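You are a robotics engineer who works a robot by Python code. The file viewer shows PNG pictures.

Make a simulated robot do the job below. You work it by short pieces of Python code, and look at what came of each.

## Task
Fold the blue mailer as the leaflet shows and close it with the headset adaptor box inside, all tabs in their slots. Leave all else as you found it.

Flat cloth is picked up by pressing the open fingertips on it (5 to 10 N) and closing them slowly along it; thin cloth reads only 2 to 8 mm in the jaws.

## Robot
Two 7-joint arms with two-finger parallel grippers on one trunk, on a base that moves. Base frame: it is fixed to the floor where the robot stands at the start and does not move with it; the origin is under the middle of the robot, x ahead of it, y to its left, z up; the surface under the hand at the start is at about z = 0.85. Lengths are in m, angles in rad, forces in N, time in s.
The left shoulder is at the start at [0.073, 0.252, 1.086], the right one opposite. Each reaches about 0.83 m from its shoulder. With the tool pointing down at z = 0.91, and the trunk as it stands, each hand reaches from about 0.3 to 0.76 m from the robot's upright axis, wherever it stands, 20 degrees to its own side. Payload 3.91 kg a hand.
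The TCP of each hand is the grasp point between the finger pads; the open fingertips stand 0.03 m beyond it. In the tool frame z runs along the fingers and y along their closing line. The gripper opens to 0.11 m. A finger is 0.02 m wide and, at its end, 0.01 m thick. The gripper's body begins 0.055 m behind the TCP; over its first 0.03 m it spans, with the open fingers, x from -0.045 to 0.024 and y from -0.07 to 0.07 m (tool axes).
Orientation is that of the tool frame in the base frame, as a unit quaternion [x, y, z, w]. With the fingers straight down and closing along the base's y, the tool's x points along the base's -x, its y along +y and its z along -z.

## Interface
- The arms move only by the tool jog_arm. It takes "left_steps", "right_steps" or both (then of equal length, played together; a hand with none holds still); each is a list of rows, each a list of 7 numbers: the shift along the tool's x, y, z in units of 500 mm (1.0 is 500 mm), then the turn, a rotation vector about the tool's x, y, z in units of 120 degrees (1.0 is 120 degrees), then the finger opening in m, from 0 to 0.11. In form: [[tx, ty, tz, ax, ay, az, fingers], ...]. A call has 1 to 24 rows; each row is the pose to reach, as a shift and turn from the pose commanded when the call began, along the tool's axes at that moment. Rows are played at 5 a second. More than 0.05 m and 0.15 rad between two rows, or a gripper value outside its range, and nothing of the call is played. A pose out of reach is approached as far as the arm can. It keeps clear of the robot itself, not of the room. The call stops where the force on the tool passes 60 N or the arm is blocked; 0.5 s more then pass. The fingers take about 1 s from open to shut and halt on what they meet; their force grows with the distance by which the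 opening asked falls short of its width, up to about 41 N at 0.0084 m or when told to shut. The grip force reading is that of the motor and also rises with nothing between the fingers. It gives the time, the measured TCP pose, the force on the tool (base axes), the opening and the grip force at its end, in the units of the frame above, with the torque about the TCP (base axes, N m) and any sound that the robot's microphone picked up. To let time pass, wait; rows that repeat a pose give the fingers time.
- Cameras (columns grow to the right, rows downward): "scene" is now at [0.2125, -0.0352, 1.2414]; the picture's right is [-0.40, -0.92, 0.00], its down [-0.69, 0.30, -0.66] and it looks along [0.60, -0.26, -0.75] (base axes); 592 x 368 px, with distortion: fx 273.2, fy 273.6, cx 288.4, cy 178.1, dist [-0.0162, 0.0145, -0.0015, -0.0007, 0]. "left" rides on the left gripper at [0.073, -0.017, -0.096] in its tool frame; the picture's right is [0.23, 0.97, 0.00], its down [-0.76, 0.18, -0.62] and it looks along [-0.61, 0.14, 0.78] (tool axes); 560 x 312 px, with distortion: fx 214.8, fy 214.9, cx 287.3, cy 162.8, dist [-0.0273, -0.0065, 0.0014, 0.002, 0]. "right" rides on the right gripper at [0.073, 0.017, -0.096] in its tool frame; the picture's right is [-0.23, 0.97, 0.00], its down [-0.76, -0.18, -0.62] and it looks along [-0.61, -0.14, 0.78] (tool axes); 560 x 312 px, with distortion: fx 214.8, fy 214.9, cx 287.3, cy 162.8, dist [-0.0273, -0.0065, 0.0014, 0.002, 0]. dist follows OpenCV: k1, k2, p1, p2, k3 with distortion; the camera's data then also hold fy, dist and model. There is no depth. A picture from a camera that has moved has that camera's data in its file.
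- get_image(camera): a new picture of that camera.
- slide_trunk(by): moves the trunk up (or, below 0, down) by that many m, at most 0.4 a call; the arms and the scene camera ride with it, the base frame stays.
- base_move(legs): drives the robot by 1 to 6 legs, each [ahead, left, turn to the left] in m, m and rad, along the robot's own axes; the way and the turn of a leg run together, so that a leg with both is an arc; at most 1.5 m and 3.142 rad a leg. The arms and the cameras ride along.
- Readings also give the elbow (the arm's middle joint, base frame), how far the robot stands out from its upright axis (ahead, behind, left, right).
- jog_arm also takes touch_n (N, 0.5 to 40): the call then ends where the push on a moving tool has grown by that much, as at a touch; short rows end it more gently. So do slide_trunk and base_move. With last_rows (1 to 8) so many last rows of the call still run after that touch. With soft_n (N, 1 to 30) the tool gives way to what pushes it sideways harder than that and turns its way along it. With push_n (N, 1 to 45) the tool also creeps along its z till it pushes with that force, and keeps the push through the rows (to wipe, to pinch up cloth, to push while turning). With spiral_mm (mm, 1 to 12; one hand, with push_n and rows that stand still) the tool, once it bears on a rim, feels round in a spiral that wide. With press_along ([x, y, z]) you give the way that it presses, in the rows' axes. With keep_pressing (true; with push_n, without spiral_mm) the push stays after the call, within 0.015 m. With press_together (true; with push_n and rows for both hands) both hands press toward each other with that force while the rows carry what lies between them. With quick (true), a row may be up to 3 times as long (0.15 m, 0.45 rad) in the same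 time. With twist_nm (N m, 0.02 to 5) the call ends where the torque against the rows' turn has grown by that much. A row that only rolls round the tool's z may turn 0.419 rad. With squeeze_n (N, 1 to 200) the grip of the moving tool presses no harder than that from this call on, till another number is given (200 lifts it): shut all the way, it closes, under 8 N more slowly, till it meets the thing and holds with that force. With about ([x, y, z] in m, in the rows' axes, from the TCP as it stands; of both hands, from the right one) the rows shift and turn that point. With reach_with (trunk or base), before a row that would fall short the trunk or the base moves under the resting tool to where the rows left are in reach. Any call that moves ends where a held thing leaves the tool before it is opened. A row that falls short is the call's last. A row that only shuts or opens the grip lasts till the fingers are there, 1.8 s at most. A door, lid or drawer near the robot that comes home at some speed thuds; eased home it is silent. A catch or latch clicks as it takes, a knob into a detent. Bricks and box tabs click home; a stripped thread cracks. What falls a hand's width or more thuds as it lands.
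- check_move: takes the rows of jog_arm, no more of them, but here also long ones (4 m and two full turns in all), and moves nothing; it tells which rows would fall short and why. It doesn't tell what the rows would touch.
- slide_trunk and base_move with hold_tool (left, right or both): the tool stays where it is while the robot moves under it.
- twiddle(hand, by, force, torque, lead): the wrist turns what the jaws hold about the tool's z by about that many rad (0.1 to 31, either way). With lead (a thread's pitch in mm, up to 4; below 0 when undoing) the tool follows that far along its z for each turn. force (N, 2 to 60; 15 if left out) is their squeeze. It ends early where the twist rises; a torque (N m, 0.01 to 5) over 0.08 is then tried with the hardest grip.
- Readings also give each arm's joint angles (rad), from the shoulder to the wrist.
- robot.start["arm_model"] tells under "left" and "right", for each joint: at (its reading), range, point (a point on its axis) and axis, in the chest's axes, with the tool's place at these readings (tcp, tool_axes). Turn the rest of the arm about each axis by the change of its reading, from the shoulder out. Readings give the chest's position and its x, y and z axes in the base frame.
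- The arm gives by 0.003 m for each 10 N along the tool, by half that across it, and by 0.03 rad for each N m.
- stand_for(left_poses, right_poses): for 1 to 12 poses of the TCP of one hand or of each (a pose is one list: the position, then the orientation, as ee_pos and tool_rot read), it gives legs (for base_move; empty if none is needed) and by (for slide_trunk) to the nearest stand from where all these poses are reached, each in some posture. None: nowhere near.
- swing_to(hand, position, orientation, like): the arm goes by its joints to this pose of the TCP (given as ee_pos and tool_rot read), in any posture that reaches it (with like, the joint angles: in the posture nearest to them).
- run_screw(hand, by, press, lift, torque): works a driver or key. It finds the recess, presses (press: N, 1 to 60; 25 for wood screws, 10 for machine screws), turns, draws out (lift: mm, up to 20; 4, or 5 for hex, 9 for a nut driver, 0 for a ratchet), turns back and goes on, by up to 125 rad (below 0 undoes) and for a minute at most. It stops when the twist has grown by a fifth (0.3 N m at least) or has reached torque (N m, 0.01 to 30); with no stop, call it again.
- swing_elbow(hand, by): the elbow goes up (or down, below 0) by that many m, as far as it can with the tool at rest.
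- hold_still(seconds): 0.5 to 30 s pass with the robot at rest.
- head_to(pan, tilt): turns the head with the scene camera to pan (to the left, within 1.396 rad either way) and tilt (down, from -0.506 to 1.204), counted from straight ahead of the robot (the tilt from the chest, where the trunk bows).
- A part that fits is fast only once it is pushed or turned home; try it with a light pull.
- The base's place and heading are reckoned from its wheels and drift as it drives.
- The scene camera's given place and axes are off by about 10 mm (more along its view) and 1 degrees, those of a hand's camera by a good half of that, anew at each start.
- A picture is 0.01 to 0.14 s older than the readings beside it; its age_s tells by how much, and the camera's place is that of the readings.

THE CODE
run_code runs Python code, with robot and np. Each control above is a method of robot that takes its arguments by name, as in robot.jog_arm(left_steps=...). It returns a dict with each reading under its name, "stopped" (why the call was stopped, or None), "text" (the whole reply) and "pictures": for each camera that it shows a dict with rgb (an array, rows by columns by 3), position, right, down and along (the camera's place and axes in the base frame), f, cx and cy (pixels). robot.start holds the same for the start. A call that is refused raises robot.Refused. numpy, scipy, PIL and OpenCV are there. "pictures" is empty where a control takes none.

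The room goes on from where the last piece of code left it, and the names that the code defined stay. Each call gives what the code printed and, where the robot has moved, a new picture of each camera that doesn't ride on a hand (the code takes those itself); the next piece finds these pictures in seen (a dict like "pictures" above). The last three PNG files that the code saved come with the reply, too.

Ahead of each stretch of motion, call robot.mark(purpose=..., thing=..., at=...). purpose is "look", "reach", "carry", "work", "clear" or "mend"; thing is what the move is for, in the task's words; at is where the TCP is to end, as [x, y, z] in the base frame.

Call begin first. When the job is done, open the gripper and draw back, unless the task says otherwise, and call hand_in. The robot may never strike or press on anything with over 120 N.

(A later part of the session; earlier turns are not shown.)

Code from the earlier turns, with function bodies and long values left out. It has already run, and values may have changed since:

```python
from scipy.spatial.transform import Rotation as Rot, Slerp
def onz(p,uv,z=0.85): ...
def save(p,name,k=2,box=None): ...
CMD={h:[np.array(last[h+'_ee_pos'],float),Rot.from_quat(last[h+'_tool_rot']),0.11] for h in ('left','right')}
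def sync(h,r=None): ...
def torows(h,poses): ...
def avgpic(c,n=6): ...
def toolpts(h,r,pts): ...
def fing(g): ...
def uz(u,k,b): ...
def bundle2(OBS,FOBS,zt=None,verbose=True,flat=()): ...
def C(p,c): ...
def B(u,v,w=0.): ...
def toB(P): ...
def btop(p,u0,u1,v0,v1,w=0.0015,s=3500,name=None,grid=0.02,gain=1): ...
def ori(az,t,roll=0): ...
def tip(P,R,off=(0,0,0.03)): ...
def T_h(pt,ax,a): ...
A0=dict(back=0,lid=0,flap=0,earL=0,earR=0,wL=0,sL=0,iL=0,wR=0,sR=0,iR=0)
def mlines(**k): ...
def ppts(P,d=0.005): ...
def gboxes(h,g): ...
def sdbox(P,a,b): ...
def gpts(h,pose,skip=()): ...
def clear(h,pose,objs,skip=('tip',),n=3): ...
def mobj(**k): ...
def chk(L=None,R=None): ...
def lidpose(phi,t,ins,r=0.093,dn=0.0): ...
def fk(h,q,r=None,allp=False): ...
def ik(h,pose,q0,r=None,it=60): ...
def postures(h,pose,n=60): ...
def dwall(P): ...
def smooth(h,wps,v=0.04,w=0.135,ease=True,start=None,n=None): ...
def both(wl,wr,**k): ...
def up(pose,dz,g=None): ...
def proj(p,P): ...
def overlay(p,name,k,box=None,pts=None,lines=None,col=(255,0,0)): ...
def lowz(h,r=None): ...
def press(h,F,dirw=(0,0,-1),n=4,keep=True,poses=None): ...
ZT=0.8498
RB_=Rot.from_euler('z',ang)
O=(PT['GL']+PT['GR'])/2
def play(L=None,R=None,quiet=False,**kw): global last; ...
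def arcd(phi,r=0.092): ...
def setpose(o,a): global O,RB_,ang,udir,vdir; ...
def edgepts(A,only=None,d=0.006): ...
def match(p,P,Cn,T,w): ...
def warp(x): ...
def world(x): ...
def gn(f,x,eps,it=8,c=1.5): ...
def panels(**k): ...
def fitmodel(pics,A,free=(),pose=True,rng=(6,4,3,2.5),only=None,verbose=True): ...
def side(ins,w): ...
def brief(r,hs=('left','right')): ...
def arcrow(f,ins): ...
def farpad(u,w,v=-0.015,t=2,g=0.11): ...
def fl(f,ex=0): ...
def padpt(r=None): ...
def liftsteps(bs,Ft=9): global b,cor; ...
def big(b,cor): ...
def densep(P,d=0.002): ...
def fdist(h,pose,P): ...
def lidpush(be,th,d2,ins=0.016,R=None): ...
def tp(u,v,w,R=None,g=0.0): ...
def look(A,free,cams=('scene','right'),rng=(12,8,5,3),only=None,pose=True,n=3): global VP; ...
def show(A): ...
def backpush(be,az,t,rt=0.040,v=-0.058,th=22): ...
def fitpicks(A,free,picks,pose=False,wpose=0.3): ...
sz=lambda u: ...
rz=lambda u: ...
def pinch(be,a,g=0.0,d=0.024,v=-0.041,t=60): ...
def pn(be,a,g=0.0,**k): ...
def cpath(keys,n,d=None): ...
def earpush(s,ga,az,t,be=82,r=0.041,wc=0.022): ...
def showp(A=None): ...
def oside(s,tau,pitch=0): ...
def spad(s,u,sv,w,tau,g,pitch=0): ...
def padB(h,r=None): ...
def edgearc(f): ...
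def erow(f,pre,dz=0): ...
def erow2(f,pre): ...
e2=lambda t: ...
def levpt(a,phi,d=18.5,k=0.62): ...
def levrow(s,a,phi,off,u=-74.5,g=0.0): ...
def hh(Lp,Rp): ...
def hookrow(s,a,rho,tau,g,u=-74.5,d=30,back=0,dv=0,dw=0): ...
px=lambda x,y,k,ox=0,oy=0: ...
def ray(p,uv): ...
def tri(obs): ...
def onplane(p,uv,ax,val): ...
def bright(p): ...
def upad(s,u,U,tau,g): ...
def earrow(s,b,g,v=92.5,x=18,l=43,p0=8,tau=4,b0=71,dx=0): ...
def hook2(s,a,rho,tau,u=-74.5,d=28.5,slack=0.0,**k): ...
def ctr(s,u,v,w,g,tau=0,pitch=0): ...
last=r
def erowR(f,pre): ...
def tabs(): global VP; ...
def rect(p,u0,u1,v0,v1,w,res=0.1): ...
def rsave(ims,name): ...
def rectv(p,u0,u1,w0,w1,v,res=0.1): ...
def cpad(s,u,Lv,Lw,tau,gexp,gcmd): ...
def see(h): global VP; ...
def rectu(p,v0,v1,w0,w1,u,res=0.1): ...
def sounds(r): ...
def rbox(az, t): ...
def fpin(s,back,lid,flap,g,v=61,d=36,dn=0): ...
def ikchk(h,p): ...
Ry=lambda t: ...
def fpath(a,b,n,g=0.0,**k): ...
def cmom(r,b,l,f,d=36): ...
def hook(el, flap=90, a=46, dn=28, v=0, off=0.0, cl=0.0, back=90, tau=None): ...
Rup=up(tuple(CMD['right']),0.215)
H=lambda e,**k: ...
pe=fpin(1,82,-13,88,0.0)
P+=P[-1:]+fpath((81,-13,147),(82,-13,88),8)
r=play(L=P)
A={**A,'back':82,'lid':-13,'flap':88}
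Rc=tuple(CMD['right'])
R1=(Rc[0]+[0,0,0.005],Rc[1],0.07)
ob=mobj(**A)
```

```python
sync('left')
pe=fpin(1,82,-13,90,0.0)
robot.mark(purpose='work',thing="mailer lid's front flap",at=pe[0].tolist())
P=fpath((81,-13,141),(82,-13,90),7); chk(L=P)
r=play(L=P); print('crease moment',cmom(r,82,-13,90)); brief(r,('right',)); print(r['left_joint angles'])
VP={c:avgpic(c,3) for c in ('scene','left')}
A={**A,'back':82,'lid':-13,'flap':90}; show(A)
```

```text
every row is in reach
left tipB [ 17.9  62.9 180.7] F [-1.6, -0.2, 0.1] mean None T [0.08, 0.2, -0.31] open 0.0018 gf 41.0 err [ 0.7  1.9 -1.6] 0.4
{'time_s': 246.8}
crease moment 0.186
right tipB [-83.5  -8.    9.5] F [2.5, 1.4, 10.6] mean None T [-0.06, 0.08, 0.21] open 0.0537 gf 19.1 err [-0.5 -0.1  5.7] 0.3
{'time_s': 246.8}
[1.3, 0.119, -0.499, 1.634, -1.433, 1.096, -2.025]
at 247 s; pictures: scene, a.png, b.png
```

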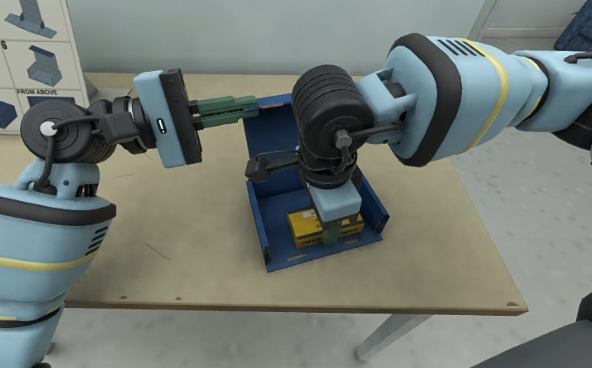

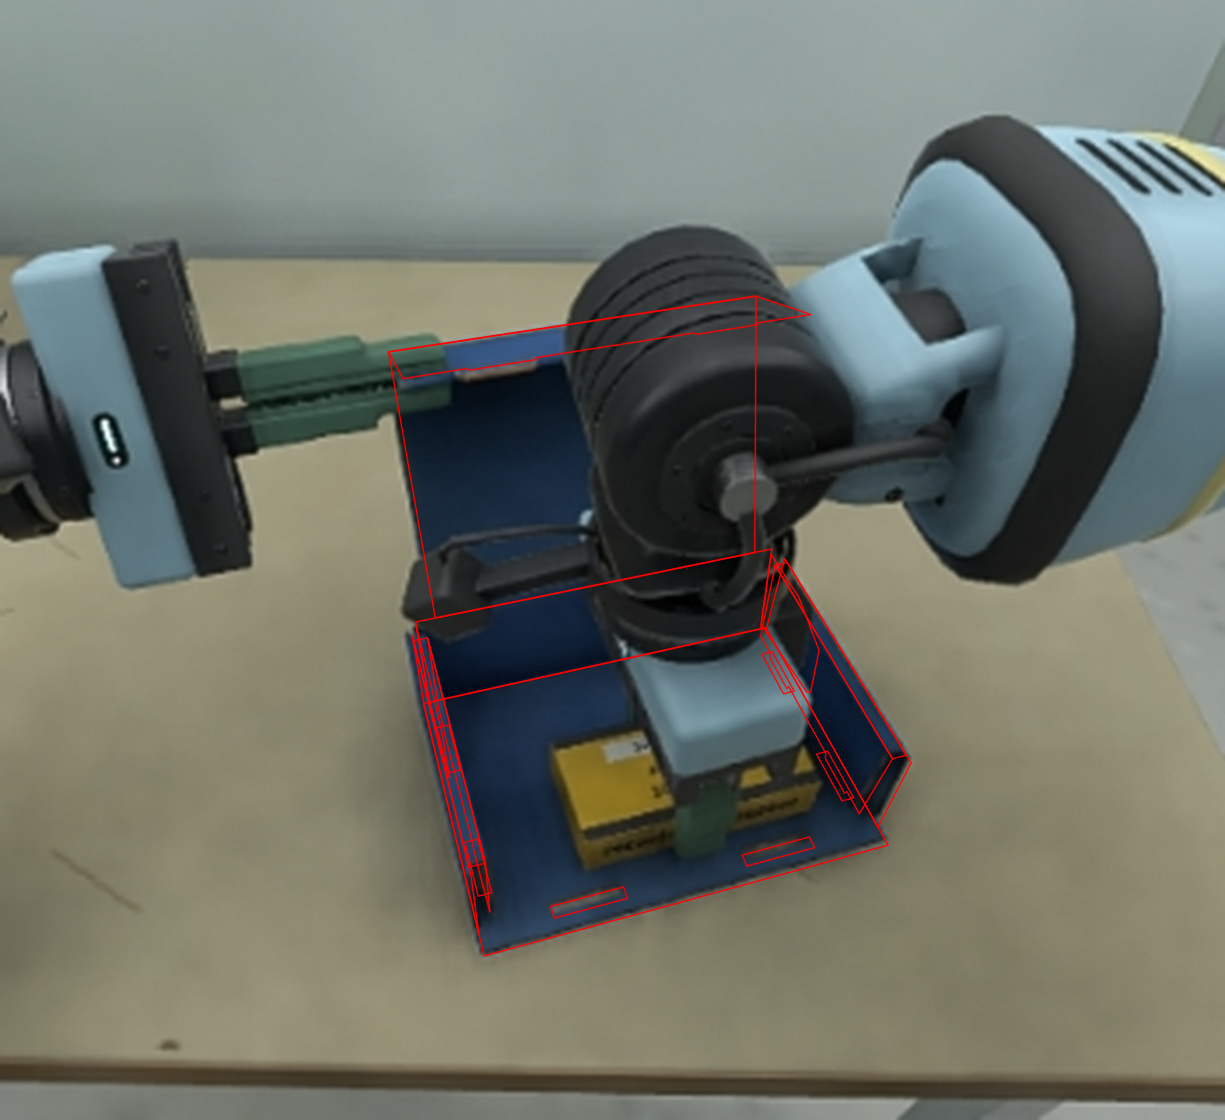

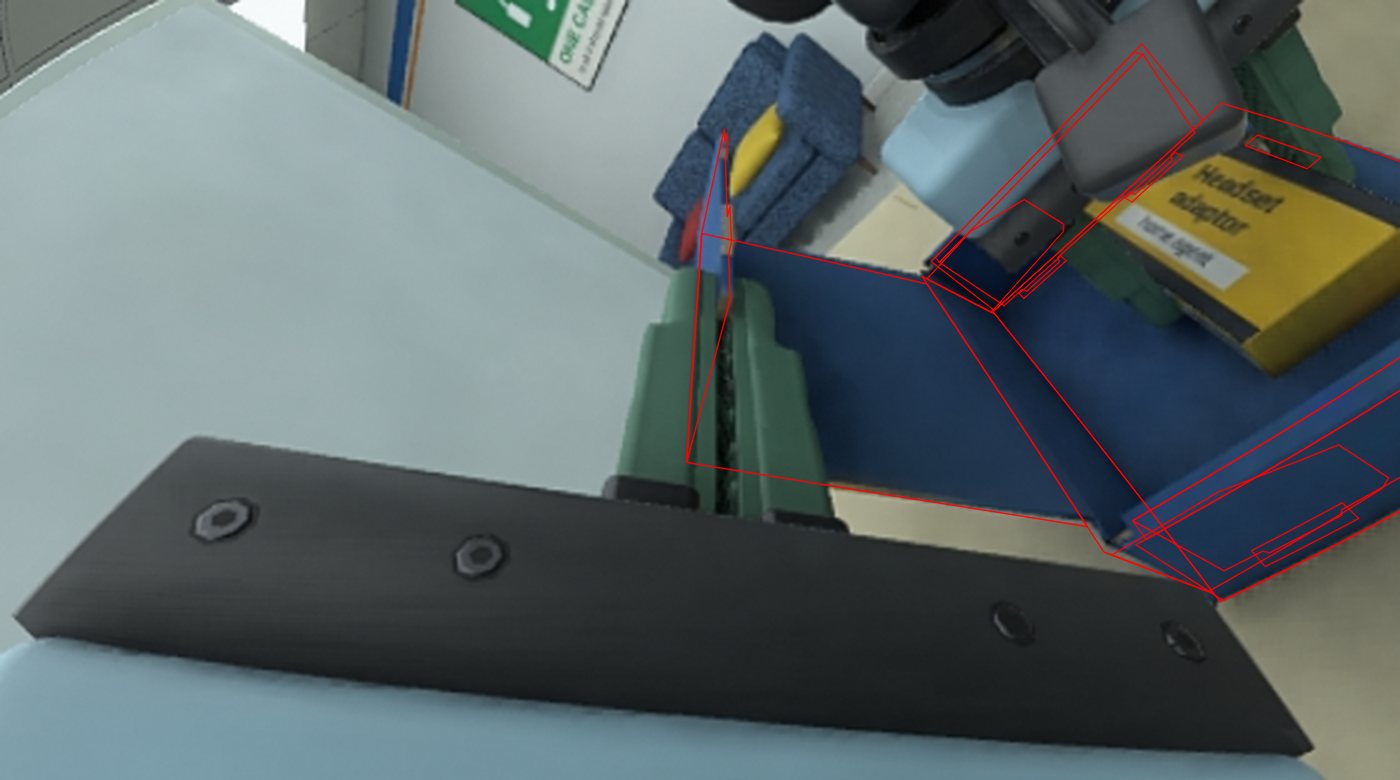

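```python
Rc=tuple(CMD['right']); R1=(Rc[0]+[0,0,0.0055],Rc[1],Rc[2]); R2=(R1[0],R1[1],0.068)
Hh=H(45,cl=3); Hh=(Hh[0]+[0,0,0.092],Hh[1],Hh[2]+0.004)
print((toB(Hh[0]+Hh[1].apply([0,0,.03]))*1000).round(0),Hh[2])
Rrise=smooth('right',[up(R2,0.06),(R2[0]+RB_.apply([-0.006,0.006,0.14]),R2[1],0.068),Hh],start=R2,v=0.036)
angs=[(82,-13,90)]*5+[tuple(np.array((82,-13,90))+(np.array((89,46,88))-np.array((82,-13,90)))*t) for t in np.cumsum([.5]+[1]*8+[.5])/9]
Lrow=[fpin(1,*a,0.0) for a in angs]
Rrow=Rrise+[Rrise[-1]]*(len(Lrow)-len(Rrise))
for i,(a,lp,rp) in enumerate(zip(angs,Lrow,Rrow)):
    ob=mobj(**{**A,'back':a[0],'lid':a[1],'flap':a[2]})
    print(i,np.round(a),(toB(rp[0]+rp[1].apply([0,0,.03]))*1000).round(0),'hh',round(hh(lp,rp)),clear('right',rp,{k:ob[k] for k in ('lid','flap')},skip=(),n=1),clear('left',lp,{k:ob[k] for k in ('wL','sL','back')},skip=(),n=2))
chk(L=Lrow,R=Rrow)
print(gpts('left',Lrow[-1])[:,2].min()-ZT)
```

```text
[-78.   5. 211.] 0.06580780695025508
0 [ 82 -13  90] [-83.  -8.  27.] hh 35 [(15, 'body', 'flap')] [(75, 'body', 'wL'), (76, 'body', 'back')]
1 [ 82 -13  90] [-83.  -8.  62.] hh 36 [(13, 'body', 'flap')] [(75, 'body', 'wL'), (76, 'body', 'back')]
2 [ 82 -13  90] [-85.  -7.  97.] hh 42 [(14, 'body', 'flap')] [(75, 'body', 'wL'), (76, 'body', 'back')]
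3 [ 82 -13  90] [-88.  -4. 132.] hh 48 [(33, 'body', 'flap')] [(75, 'body', 'wL'), (76, 'body', 'back')]
4 [ 82 -13  90] [-88.  -1. 167.] hh 55 [(42, 'fin+', 'flap')] [(75, 'body', 'wL'), (76, 'body', 'back')]
5 [ 82. -10.  90.] [-85.   2. 190.] hh 49 [(33, 'fin+', 'flap')] [(75, 'body', 'wL'), (76, 'body', 'back')]
6 [83. -3. 90.] [-80.   4. 205.] hh 49 [(19, 'tip+', 'flap')] [(74, 'body', 'wL'), (75, 'body', 'sL')]
7 [84.  3. 89.] [-78.   5. 211.] hh 46 [(16, 'tip+', 'flap')] [(74, 'body', 'sL'), (74, 'body', 'wL')]
8 [85. 10. 89.] [-78.   5. 211.] hh 47 [(21, 'tip+', 'flap')] [(70, 'body', 'sL'), (70, 'body', 'wL')]
9 [86. 16. 89.] [-78.   5. 211.] hh 50 [(23, 'tip+', 'flap')] [(65, 'body', 'sL'), (65, 'body', 'wL')]
10 [86. 23. 89.] [-78.   5. 211.] hh 57 [(25, 'tip+', 'flap')] [(60, 'body', 'sL'), (60, 'body', 'wL')]
11 [87. 30. 89.] [-78.   5. 211.] hh 68 [(35, 'tip+', 'flap')] [(56, 'body', 'sL'), (56, 'body', 'wL')]
12 [88. 36. 88.] [-78.   5. 211.] hh 82 [(47, 'tip+', 'flap')] [(53, 'body', 'sL'), (53, 'body', 'wL')]
13 [89. 43. 88.] [-78.   5. 211.] hh 95 [(62, 'tip+', 'flap')] [(47, 'any', 'table'), (50, 'fin+', 'sL')]
14 [89. 46. 88.] [-78.   5. 211.] hh 102 [(70, 'tip+', 'flap')] [(35, 'any', 'table'), (43, 'fin+', 'sL')]
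left hand would fall short: row 15 (row 15: joint 7 at its end (1 is at the shoulder); short by 0.003 m and 0.017 rad; another posture of the arm reaches the last pose; with reach_with the robot looks for a place from which the rows are in reach)
0.03503295226520242
at 247 s; pictures: scene
```

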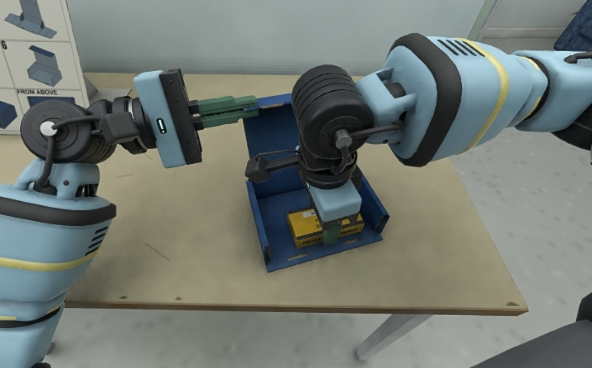

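```python
EL=50
Hh=H(EL,flap=85,cl=3); Hh=(Hh[0]+[0,0,0.094],Hh[1],Hh[2]+0.003)
Rrise=smooth('right',[up(R2,0.06),(R2[0]+RB_.apply([-0.006,0.006,0.14]),R2[1],0.068),Hh],start=R2,v=0.036)
a0=np.array((82,-13,90.)); a1=np.array((89,91-EL,85.))
angs=[tuple(a0)]*6+[tuple(a0+(a1-a0)*t) for t in np.cumsum([.5]+[1]*7+[.5])/8]
Lrow=[fpin(1,*a,0.0) for a in angs]
Rrow=Rrise+[Rrise[-1]]*(len(Lrow)-len(Rrise))
mn=[]
for i,(a,lp,rp) in enumerate(zip(angs,Lrow,Rrow)):
    ob=mobj(**{**A,'back':a[0],'lid':a[1],'flap':a[2]})
    mn.append((round(hh(lp,rp)),clear('right',rp,{k:ob[k] for k in ('lid','flap')},skip=(),n=1)[0][0]))
print(mn)
t=robot.check_move(left_steps=torows('left',Lrow),right_steps=torows('right',Rrow))['text']; print(t)
t2=robot.check_move(right_steps=torows('right',[R2,up(R2,0.14),Hh,H(EL,flap=85,cl=3)]+[H(e) for e in (40,30,20,10,0,-4)]))['text']; print(t2)
if t.startswith('every') and t2.startswith('every') and min(m[1] for m in mn)>=12:
    robot.mark(purpose='clear',thing='headset adaptor box',at=Hh[0].tolist())
    r=play(R=[R1,R2])
    robot.mark(purpose='work',thing='mailer lid',at=Lrow[-1][0].tolist())
    r=play(L=Lrow,R=Rrow); print([k for k in r if 'reach' in k], r['left_joint angles'])
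    VP={c:avgpic(c,3) for c in ('scene','left','right')}
    A={**A,'back':a1[0],'lid':a1[1],'flap':a1[2]}; show(A)
```

```text
[(35, 16), (36, 13), (41, 14), (47, 31), (55, 43), (60, 41), (49, 34), (50, 19), (47, 21), (48, 25), (54, 27), (63, 32), (77, 45), (93, 59), (101, 67)]
every row is in reach
every row is in reach
right tipB [-85.3  -8.4  11.1] F [-0.4, -0.6, 0.9] mean None T [-0.01, -0.04, -0.01] open 0.0678 gf 0.0 err [-2.3 -0.3  1.8] 0.3
{'time_s': 248.1}
left tipB [-107.6   59.7  126.8] F [-0.2, -0.3, -0.3] mean None T [0.11, 0.04, 0.03] open 0.0018 gf 41.3 err [ 0.9 -1.3 -1.7] 1.0
right tipB [-73.4   4.5 219.3] F [-0.4, 0.3, -0.5] mean None T [0.02, -0.01, 0.03] open 0.0671 gf 0.1 err [-1.1 -0.5 -0.6] 0.1
{'time_s': 251.6}
[] [0.962, 0.236, -0.574, 2.098, -1.616, 0.974, -2.873]
at 252 s; pictures: scene, a.png, b.png, c.png
```

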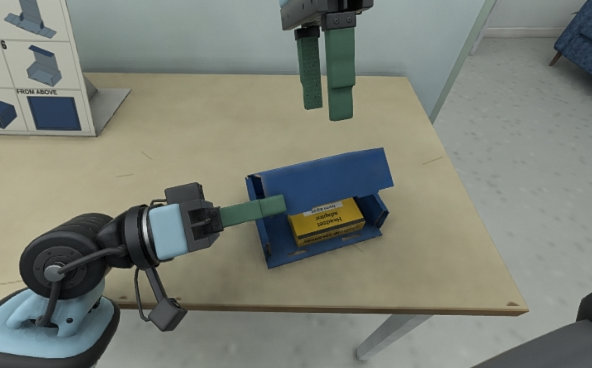

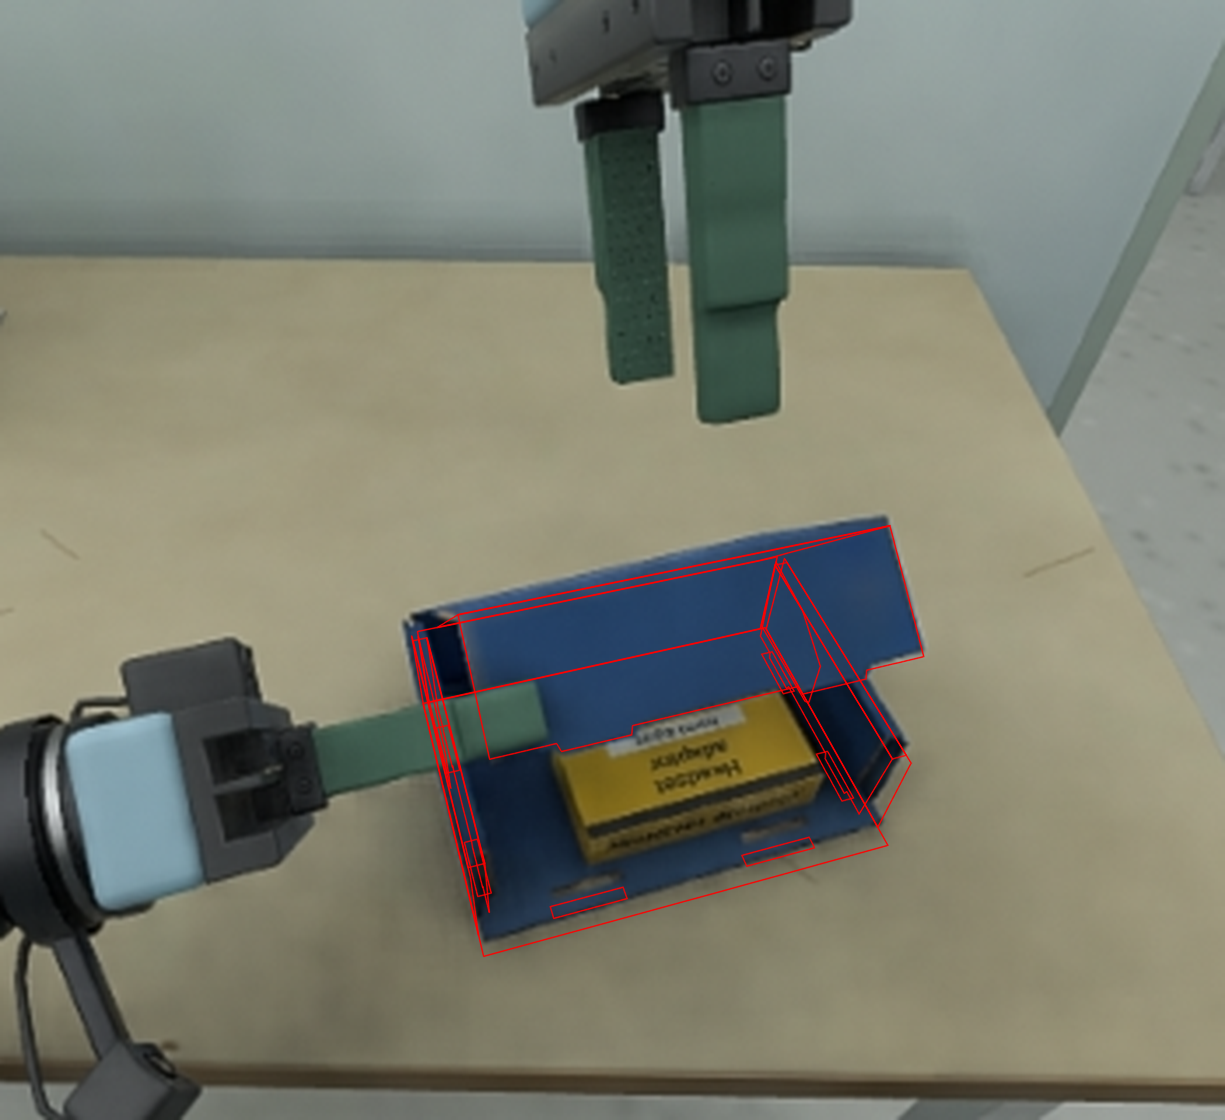

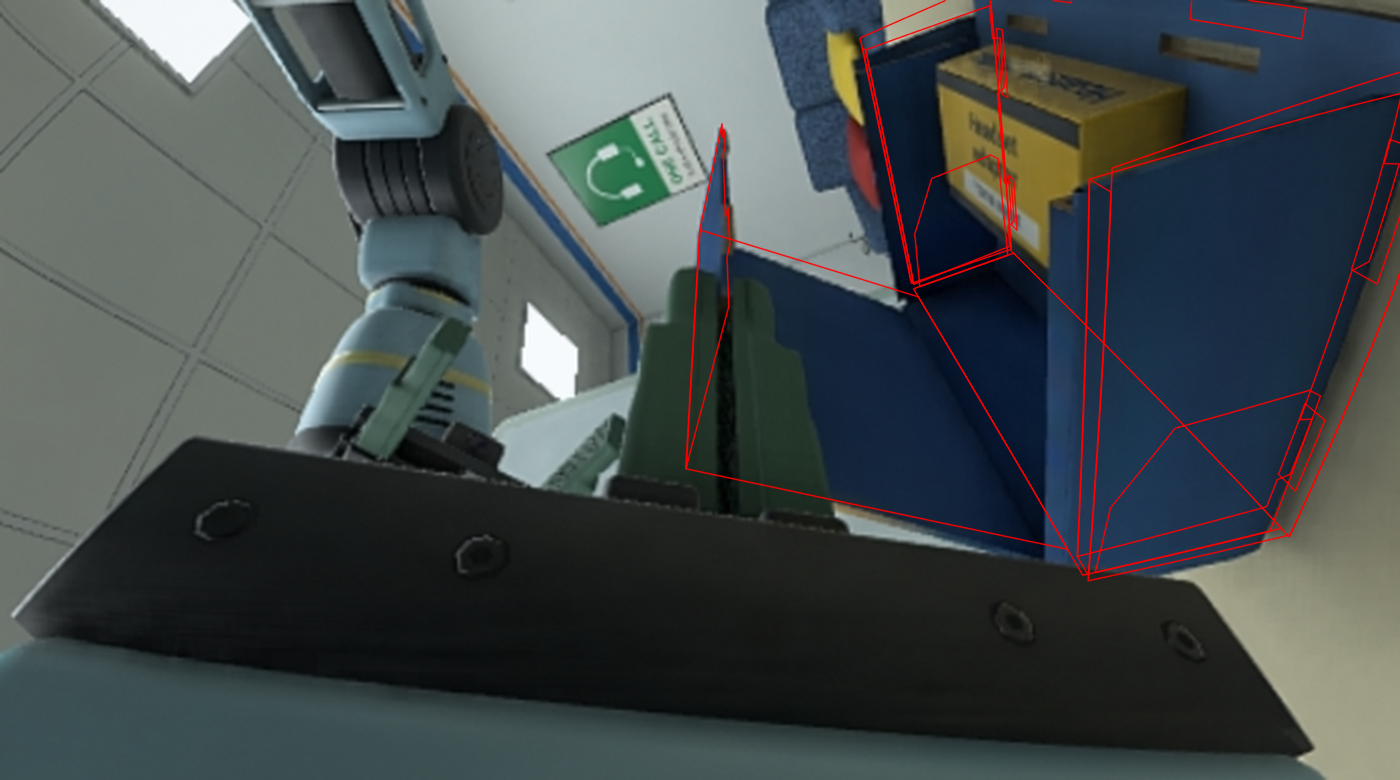

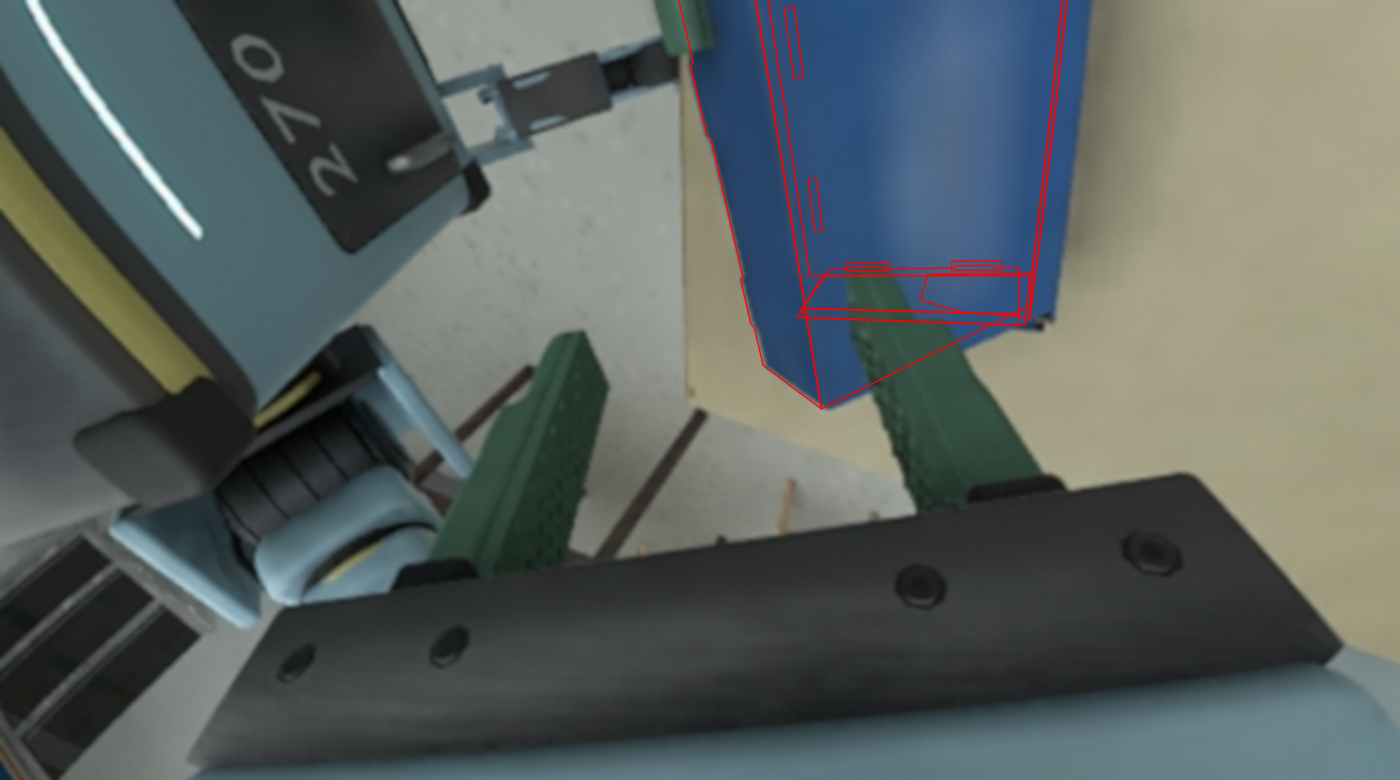

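```python
def fit6(pics,A,free=(),rng=(10,6,4,3),only=None,x0=None,prior=0.03,fix=()):
    global O,RB_
    A={**A0,**A}; o0=O.copy(); R0=RB_; x=np.r_[np.zeros(6) if x0 is None else x0,[A[k] for k in free]]; xi=x.copy()
    def ap(x):
        global O,RB_
        RB_=R0*Rot.from_euler('ZYX',np.radians(x[3:6])); O=o0+R0.apply(x[:3]/1000)
        return {**A,**dict(zip(free,x[6:]))}
    pw=np.full(len(x),prior); pw[list(fix)]=30
    for w in rng:
        P,Cn,T=edgepts(ap(x),only); M=[(p,)+match(p,P,Cn,T,w) for p in pics]; M=[m for m in M if len(m[1])]
        def f(x):
            P=edgepts(ap(x),only)[0]
            return np.concatenate([((proj(p,P[i])-tg)*n).sum(1)+0.5 for p,i,tg,n in M]+[(x-xi)*pw])
        x,res=gn(f,x,1e-2,it=4,c=0.7)
    A=ap(x); show(A); O=o0; RB_=R0
    print('du dv dw yaw pitch roll',x[:6].round(1),{k:round(float(A[k]),1) for k in free},[len(m[1]) for m in M],np.sqrt((res**2).mean()).round(2))
    return x,A
pics=[C(VP[c],c) for c in VP]
x6,A6=fit6(pics,{**A,'lid':46,'flap':80},free=('back','lid','flap'),x0=np.array([9,0,5,0,-2,0.]))
```

```text
du dv dw yaw pitch roll [11.7  0.8  6.4  1.1 -0.9 -0.5] {'back': 92.2, 'lid': 41.3, 'flap': 81.1} [198, 82, 145] 1.45
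at 252 s; pictures: a.png, b.png, c.png
```

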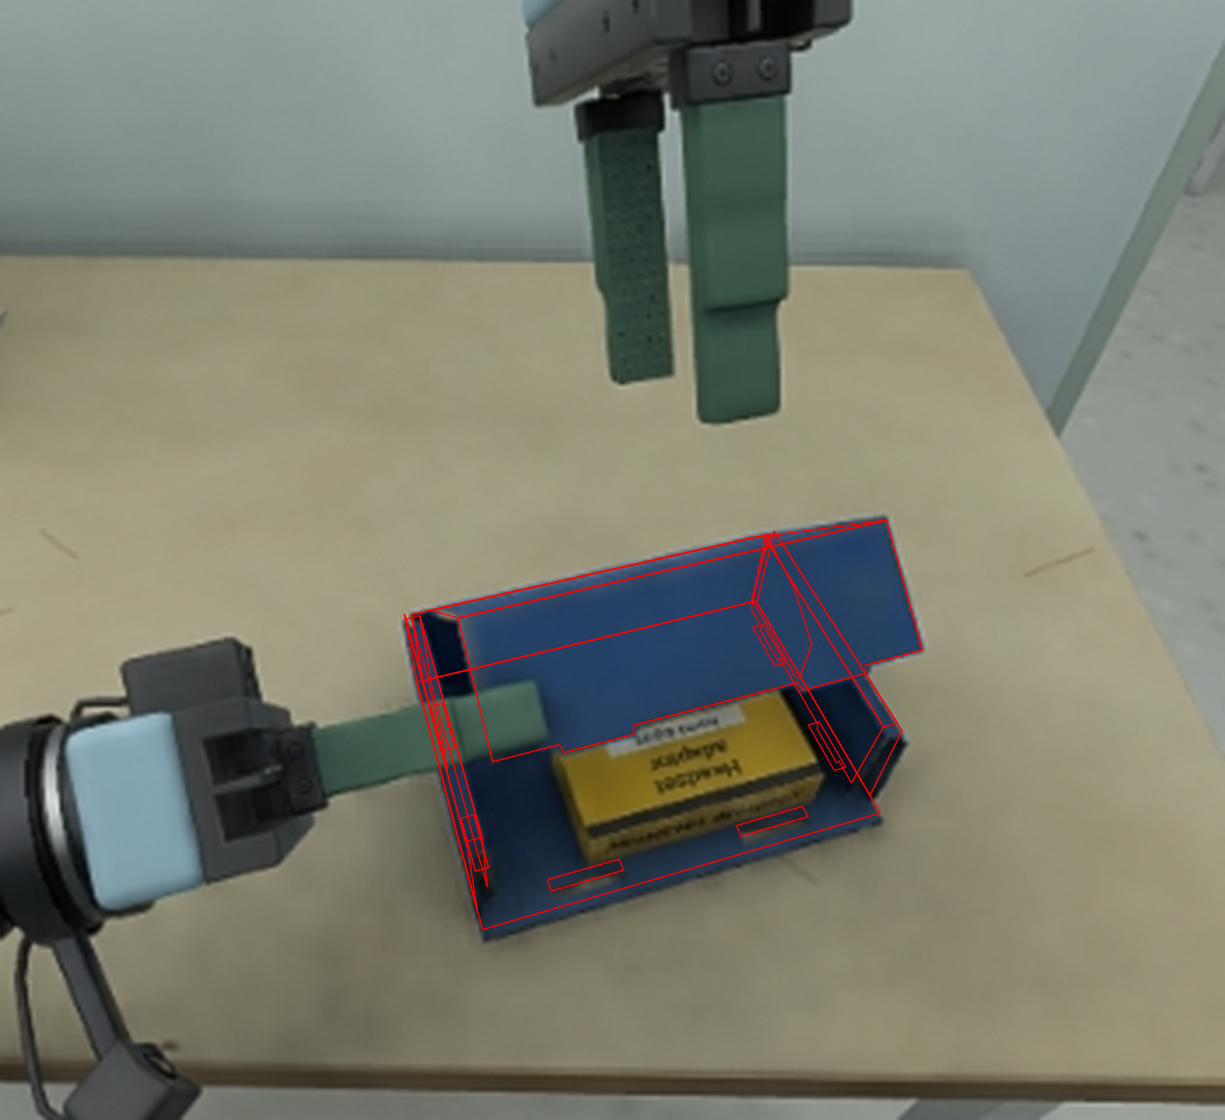

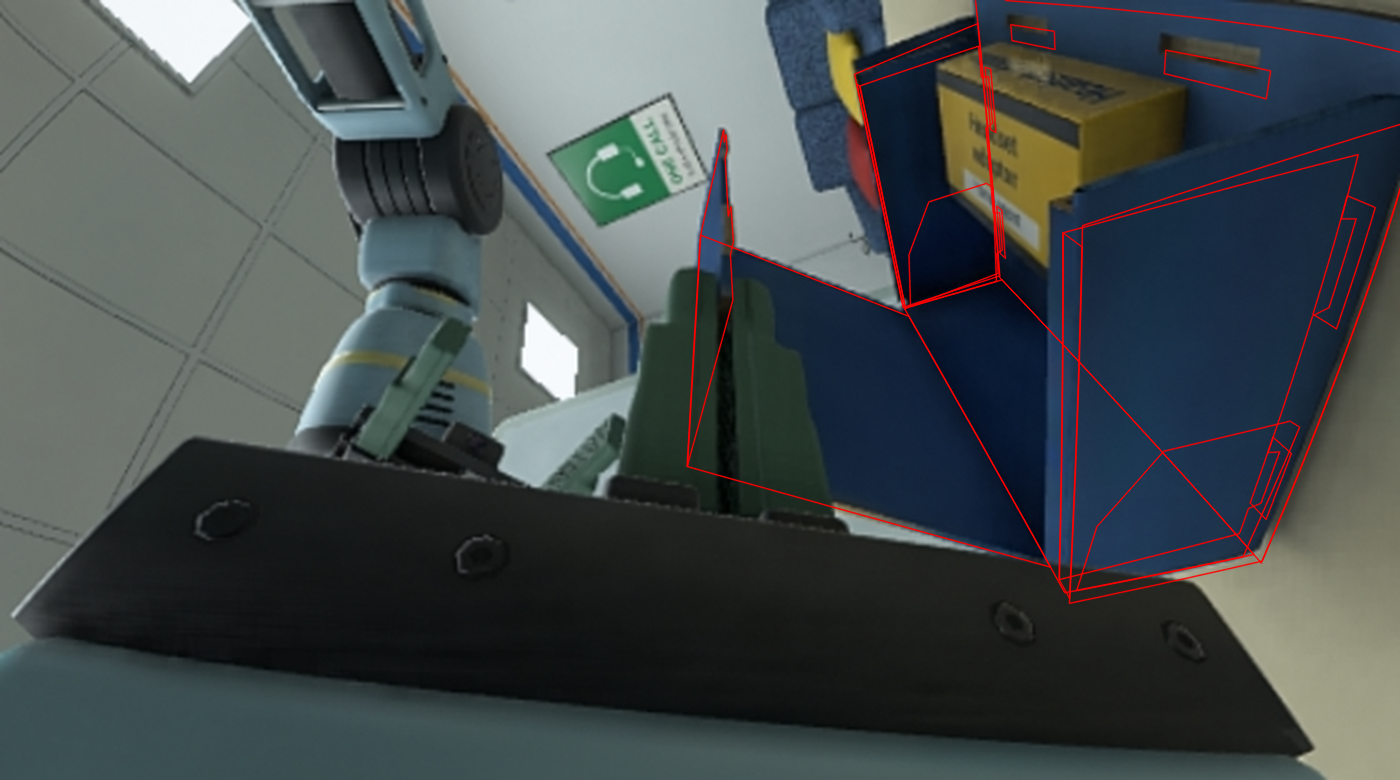

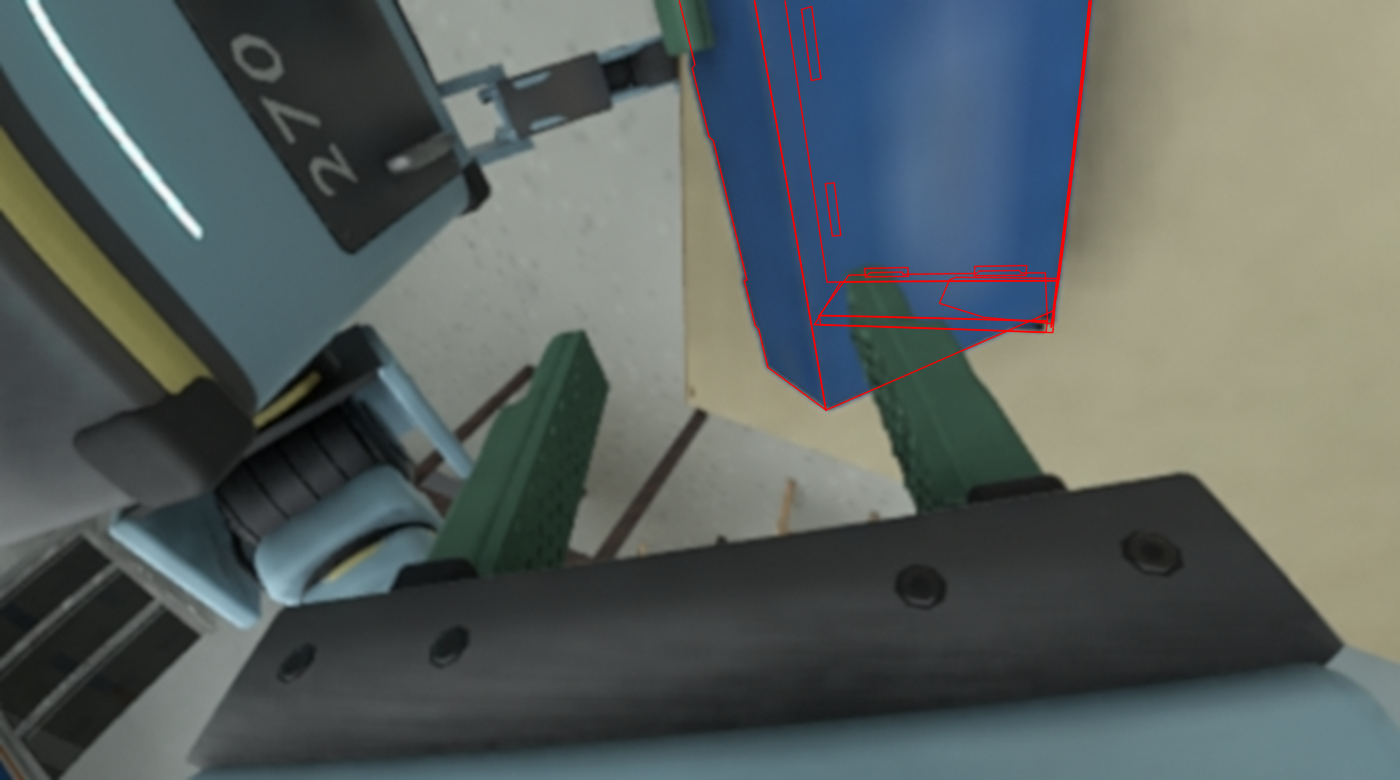

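```python
x6,A6=fit6(pics,{**A,'back':89,'lid':41,'flap':81},free=('back','lid','flap'),x0=np.array([10.5,0.8,8,1.0,-3.4,0.]),rng=(5,4,3))
R6=RB_*Rot.from_euler('ZYX',np.radians(x6[3:6])); O6=O+RB_.apply(x6[:3]/1000)
print('front corners',[(toB(O6+R6.apply([-0.136,s*0.0935,0]))*1000).round(1) for s in (1,-1)])
```

```text
du dv dw yaw pitch roll [11.7  0.8  6.3  1.1 -0.9 -0.5] {'back': 92.2, 'lid': 41.2, 'flap': 80.9} [202, 77, 143] 1.52
front corners [array([-126. ,   91.7,    3.4]), array([-122.4,  -95.3,    5.1])]
at 252 s; pictures: a.png, b.png, c.png
```

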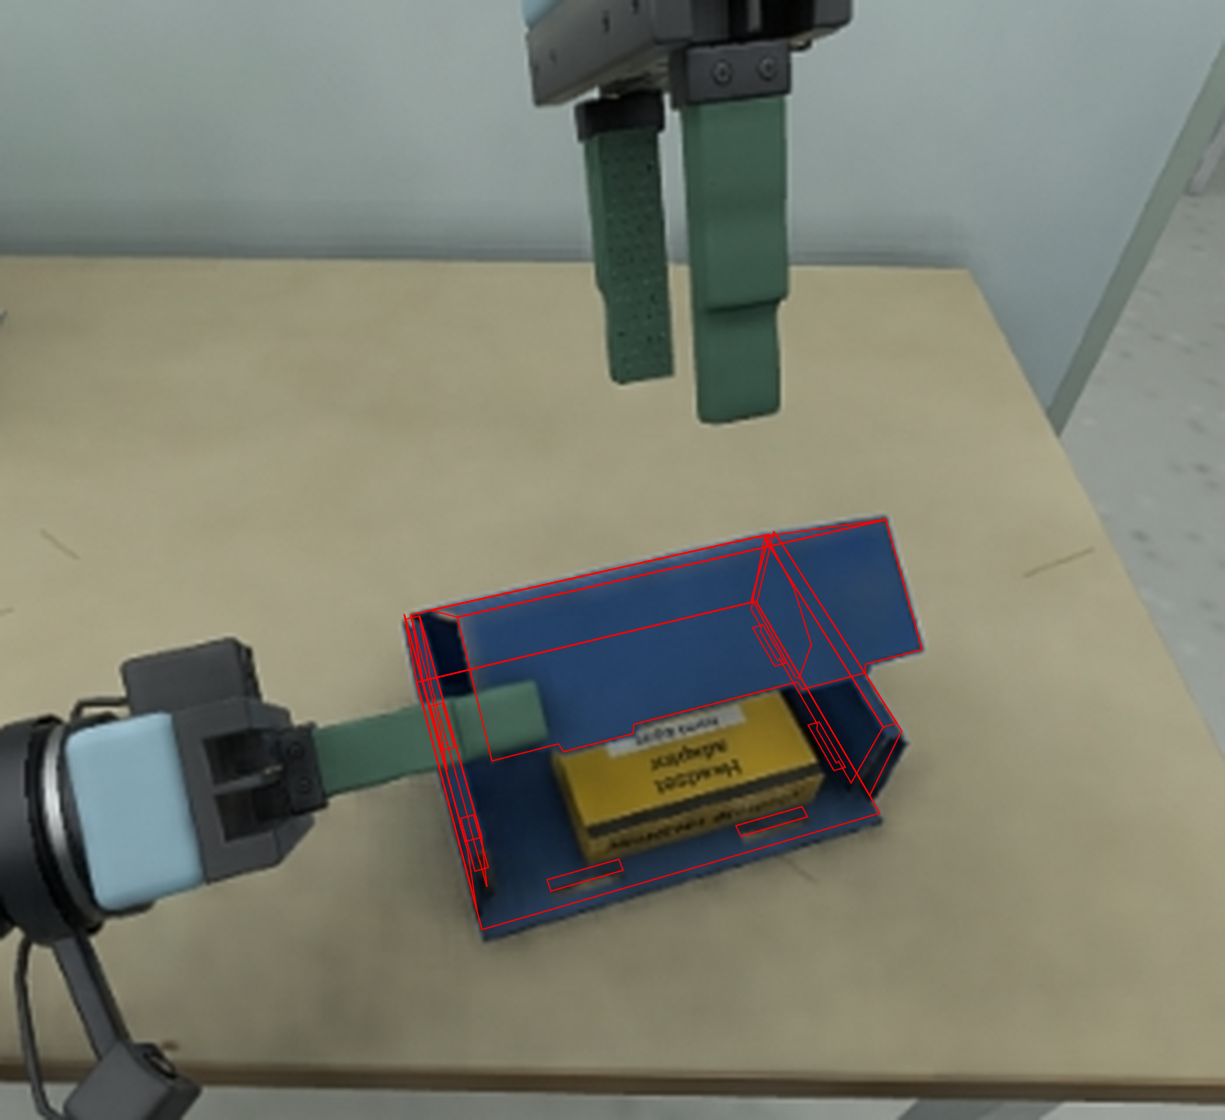

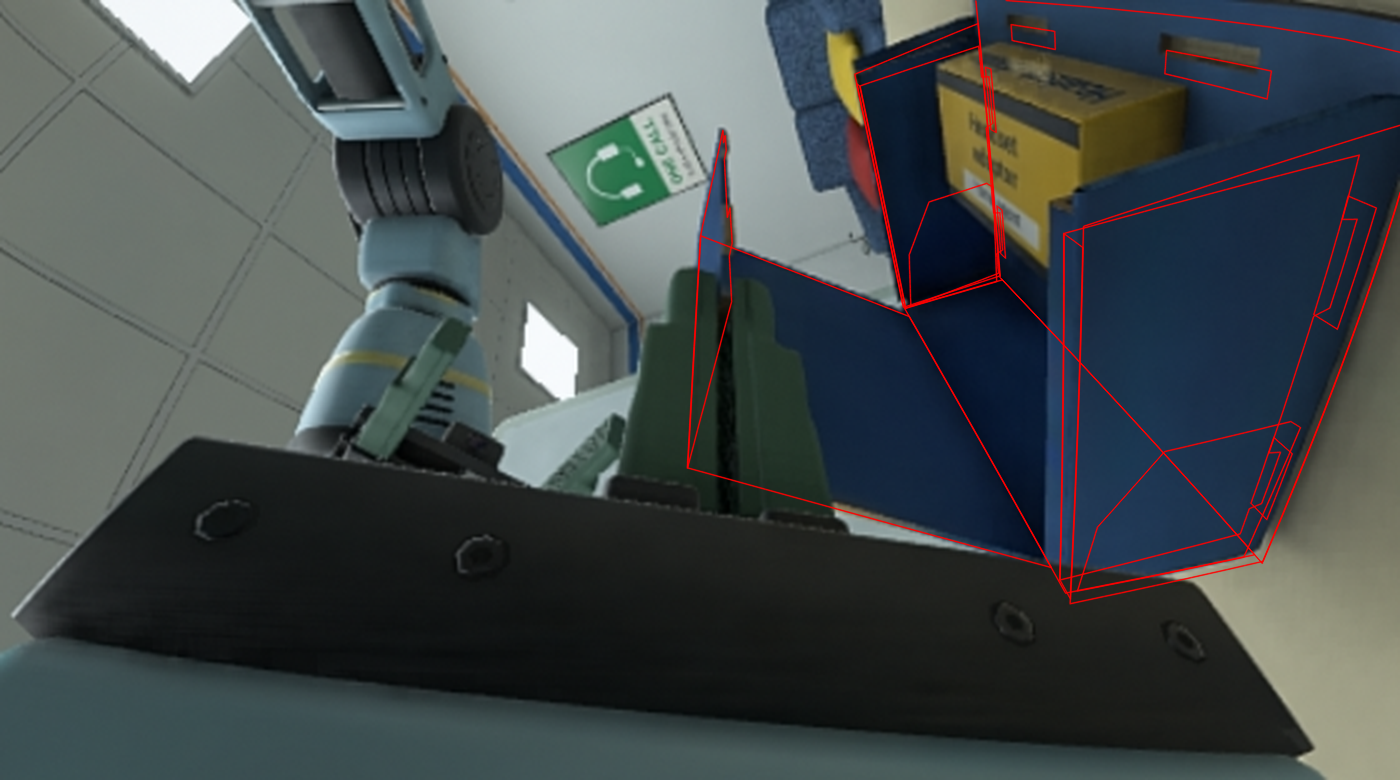

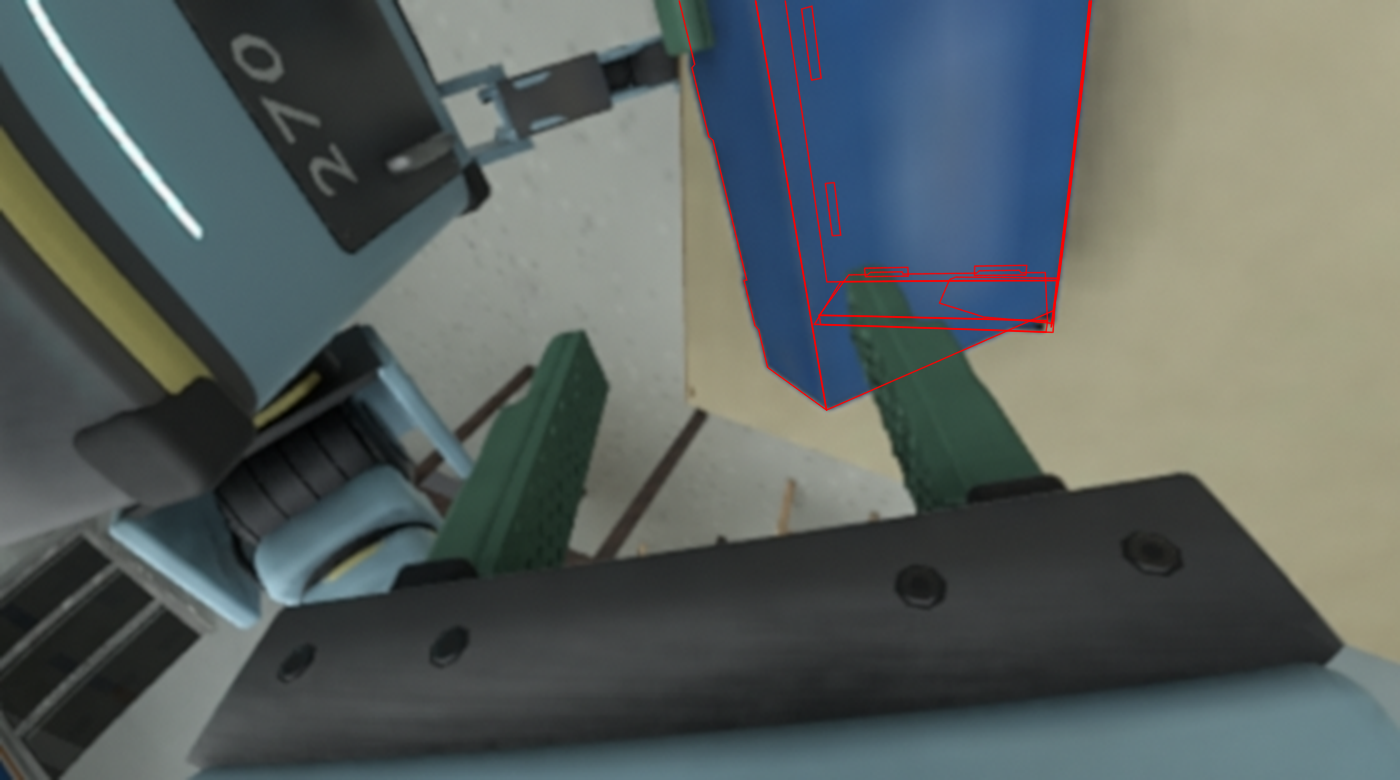

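```python
ps,pl,pr=pics
def rep(name,X): print(name,(toB(X)*1000).round(1))
for nm,a,b in (('slotL',(588,884),(1210,52)),('slotR',(775,829),(1028,25))):
    X=tri([(ps,px(*a,3.5,130,0)),(pl,px(*b,2.5,0,0))]); print(nm,X)
    rep(nm+' scene on w=2',onz(ps,px(*a,3.5,130,0),ZT+0.002)); rep(nm+' left on w=2',onz(pl,px(*b,2.5,0,0),ZT+0.002))
for nm,a in (('cL',(484,940)),('cR',(882,822))): rep(nm,onz(ps,px(*a,3.5,130,0),ZT+0.001))
save(bright(VP['left']),'l.png',6,(370,0,560,240)); save(bright(VP['scene']),'s.png',7,(235,135,405,280))
```

```text
slotL (array([-119.2,   43.2,    6.3]), [0.1, 0.1])
slotL scene on w=2 [[-117.3   42.5    2. ]]
slotL left on w=2 [[-116.8   37.1    2. ]]
slotR (array([-117. ,  -45.3,    7.2]), [0.2, 0.2])
slotR scene on w=2 [[-114.8  -47.4    2. ]]
slotR left on w=2 [[-113.9  -57.7    2. ]]
cL [[-129.2   91.8    1. ]]
cR [[-124.6  -96.7    1. ]]
at 252 s; pictures: l.png, s.png
```

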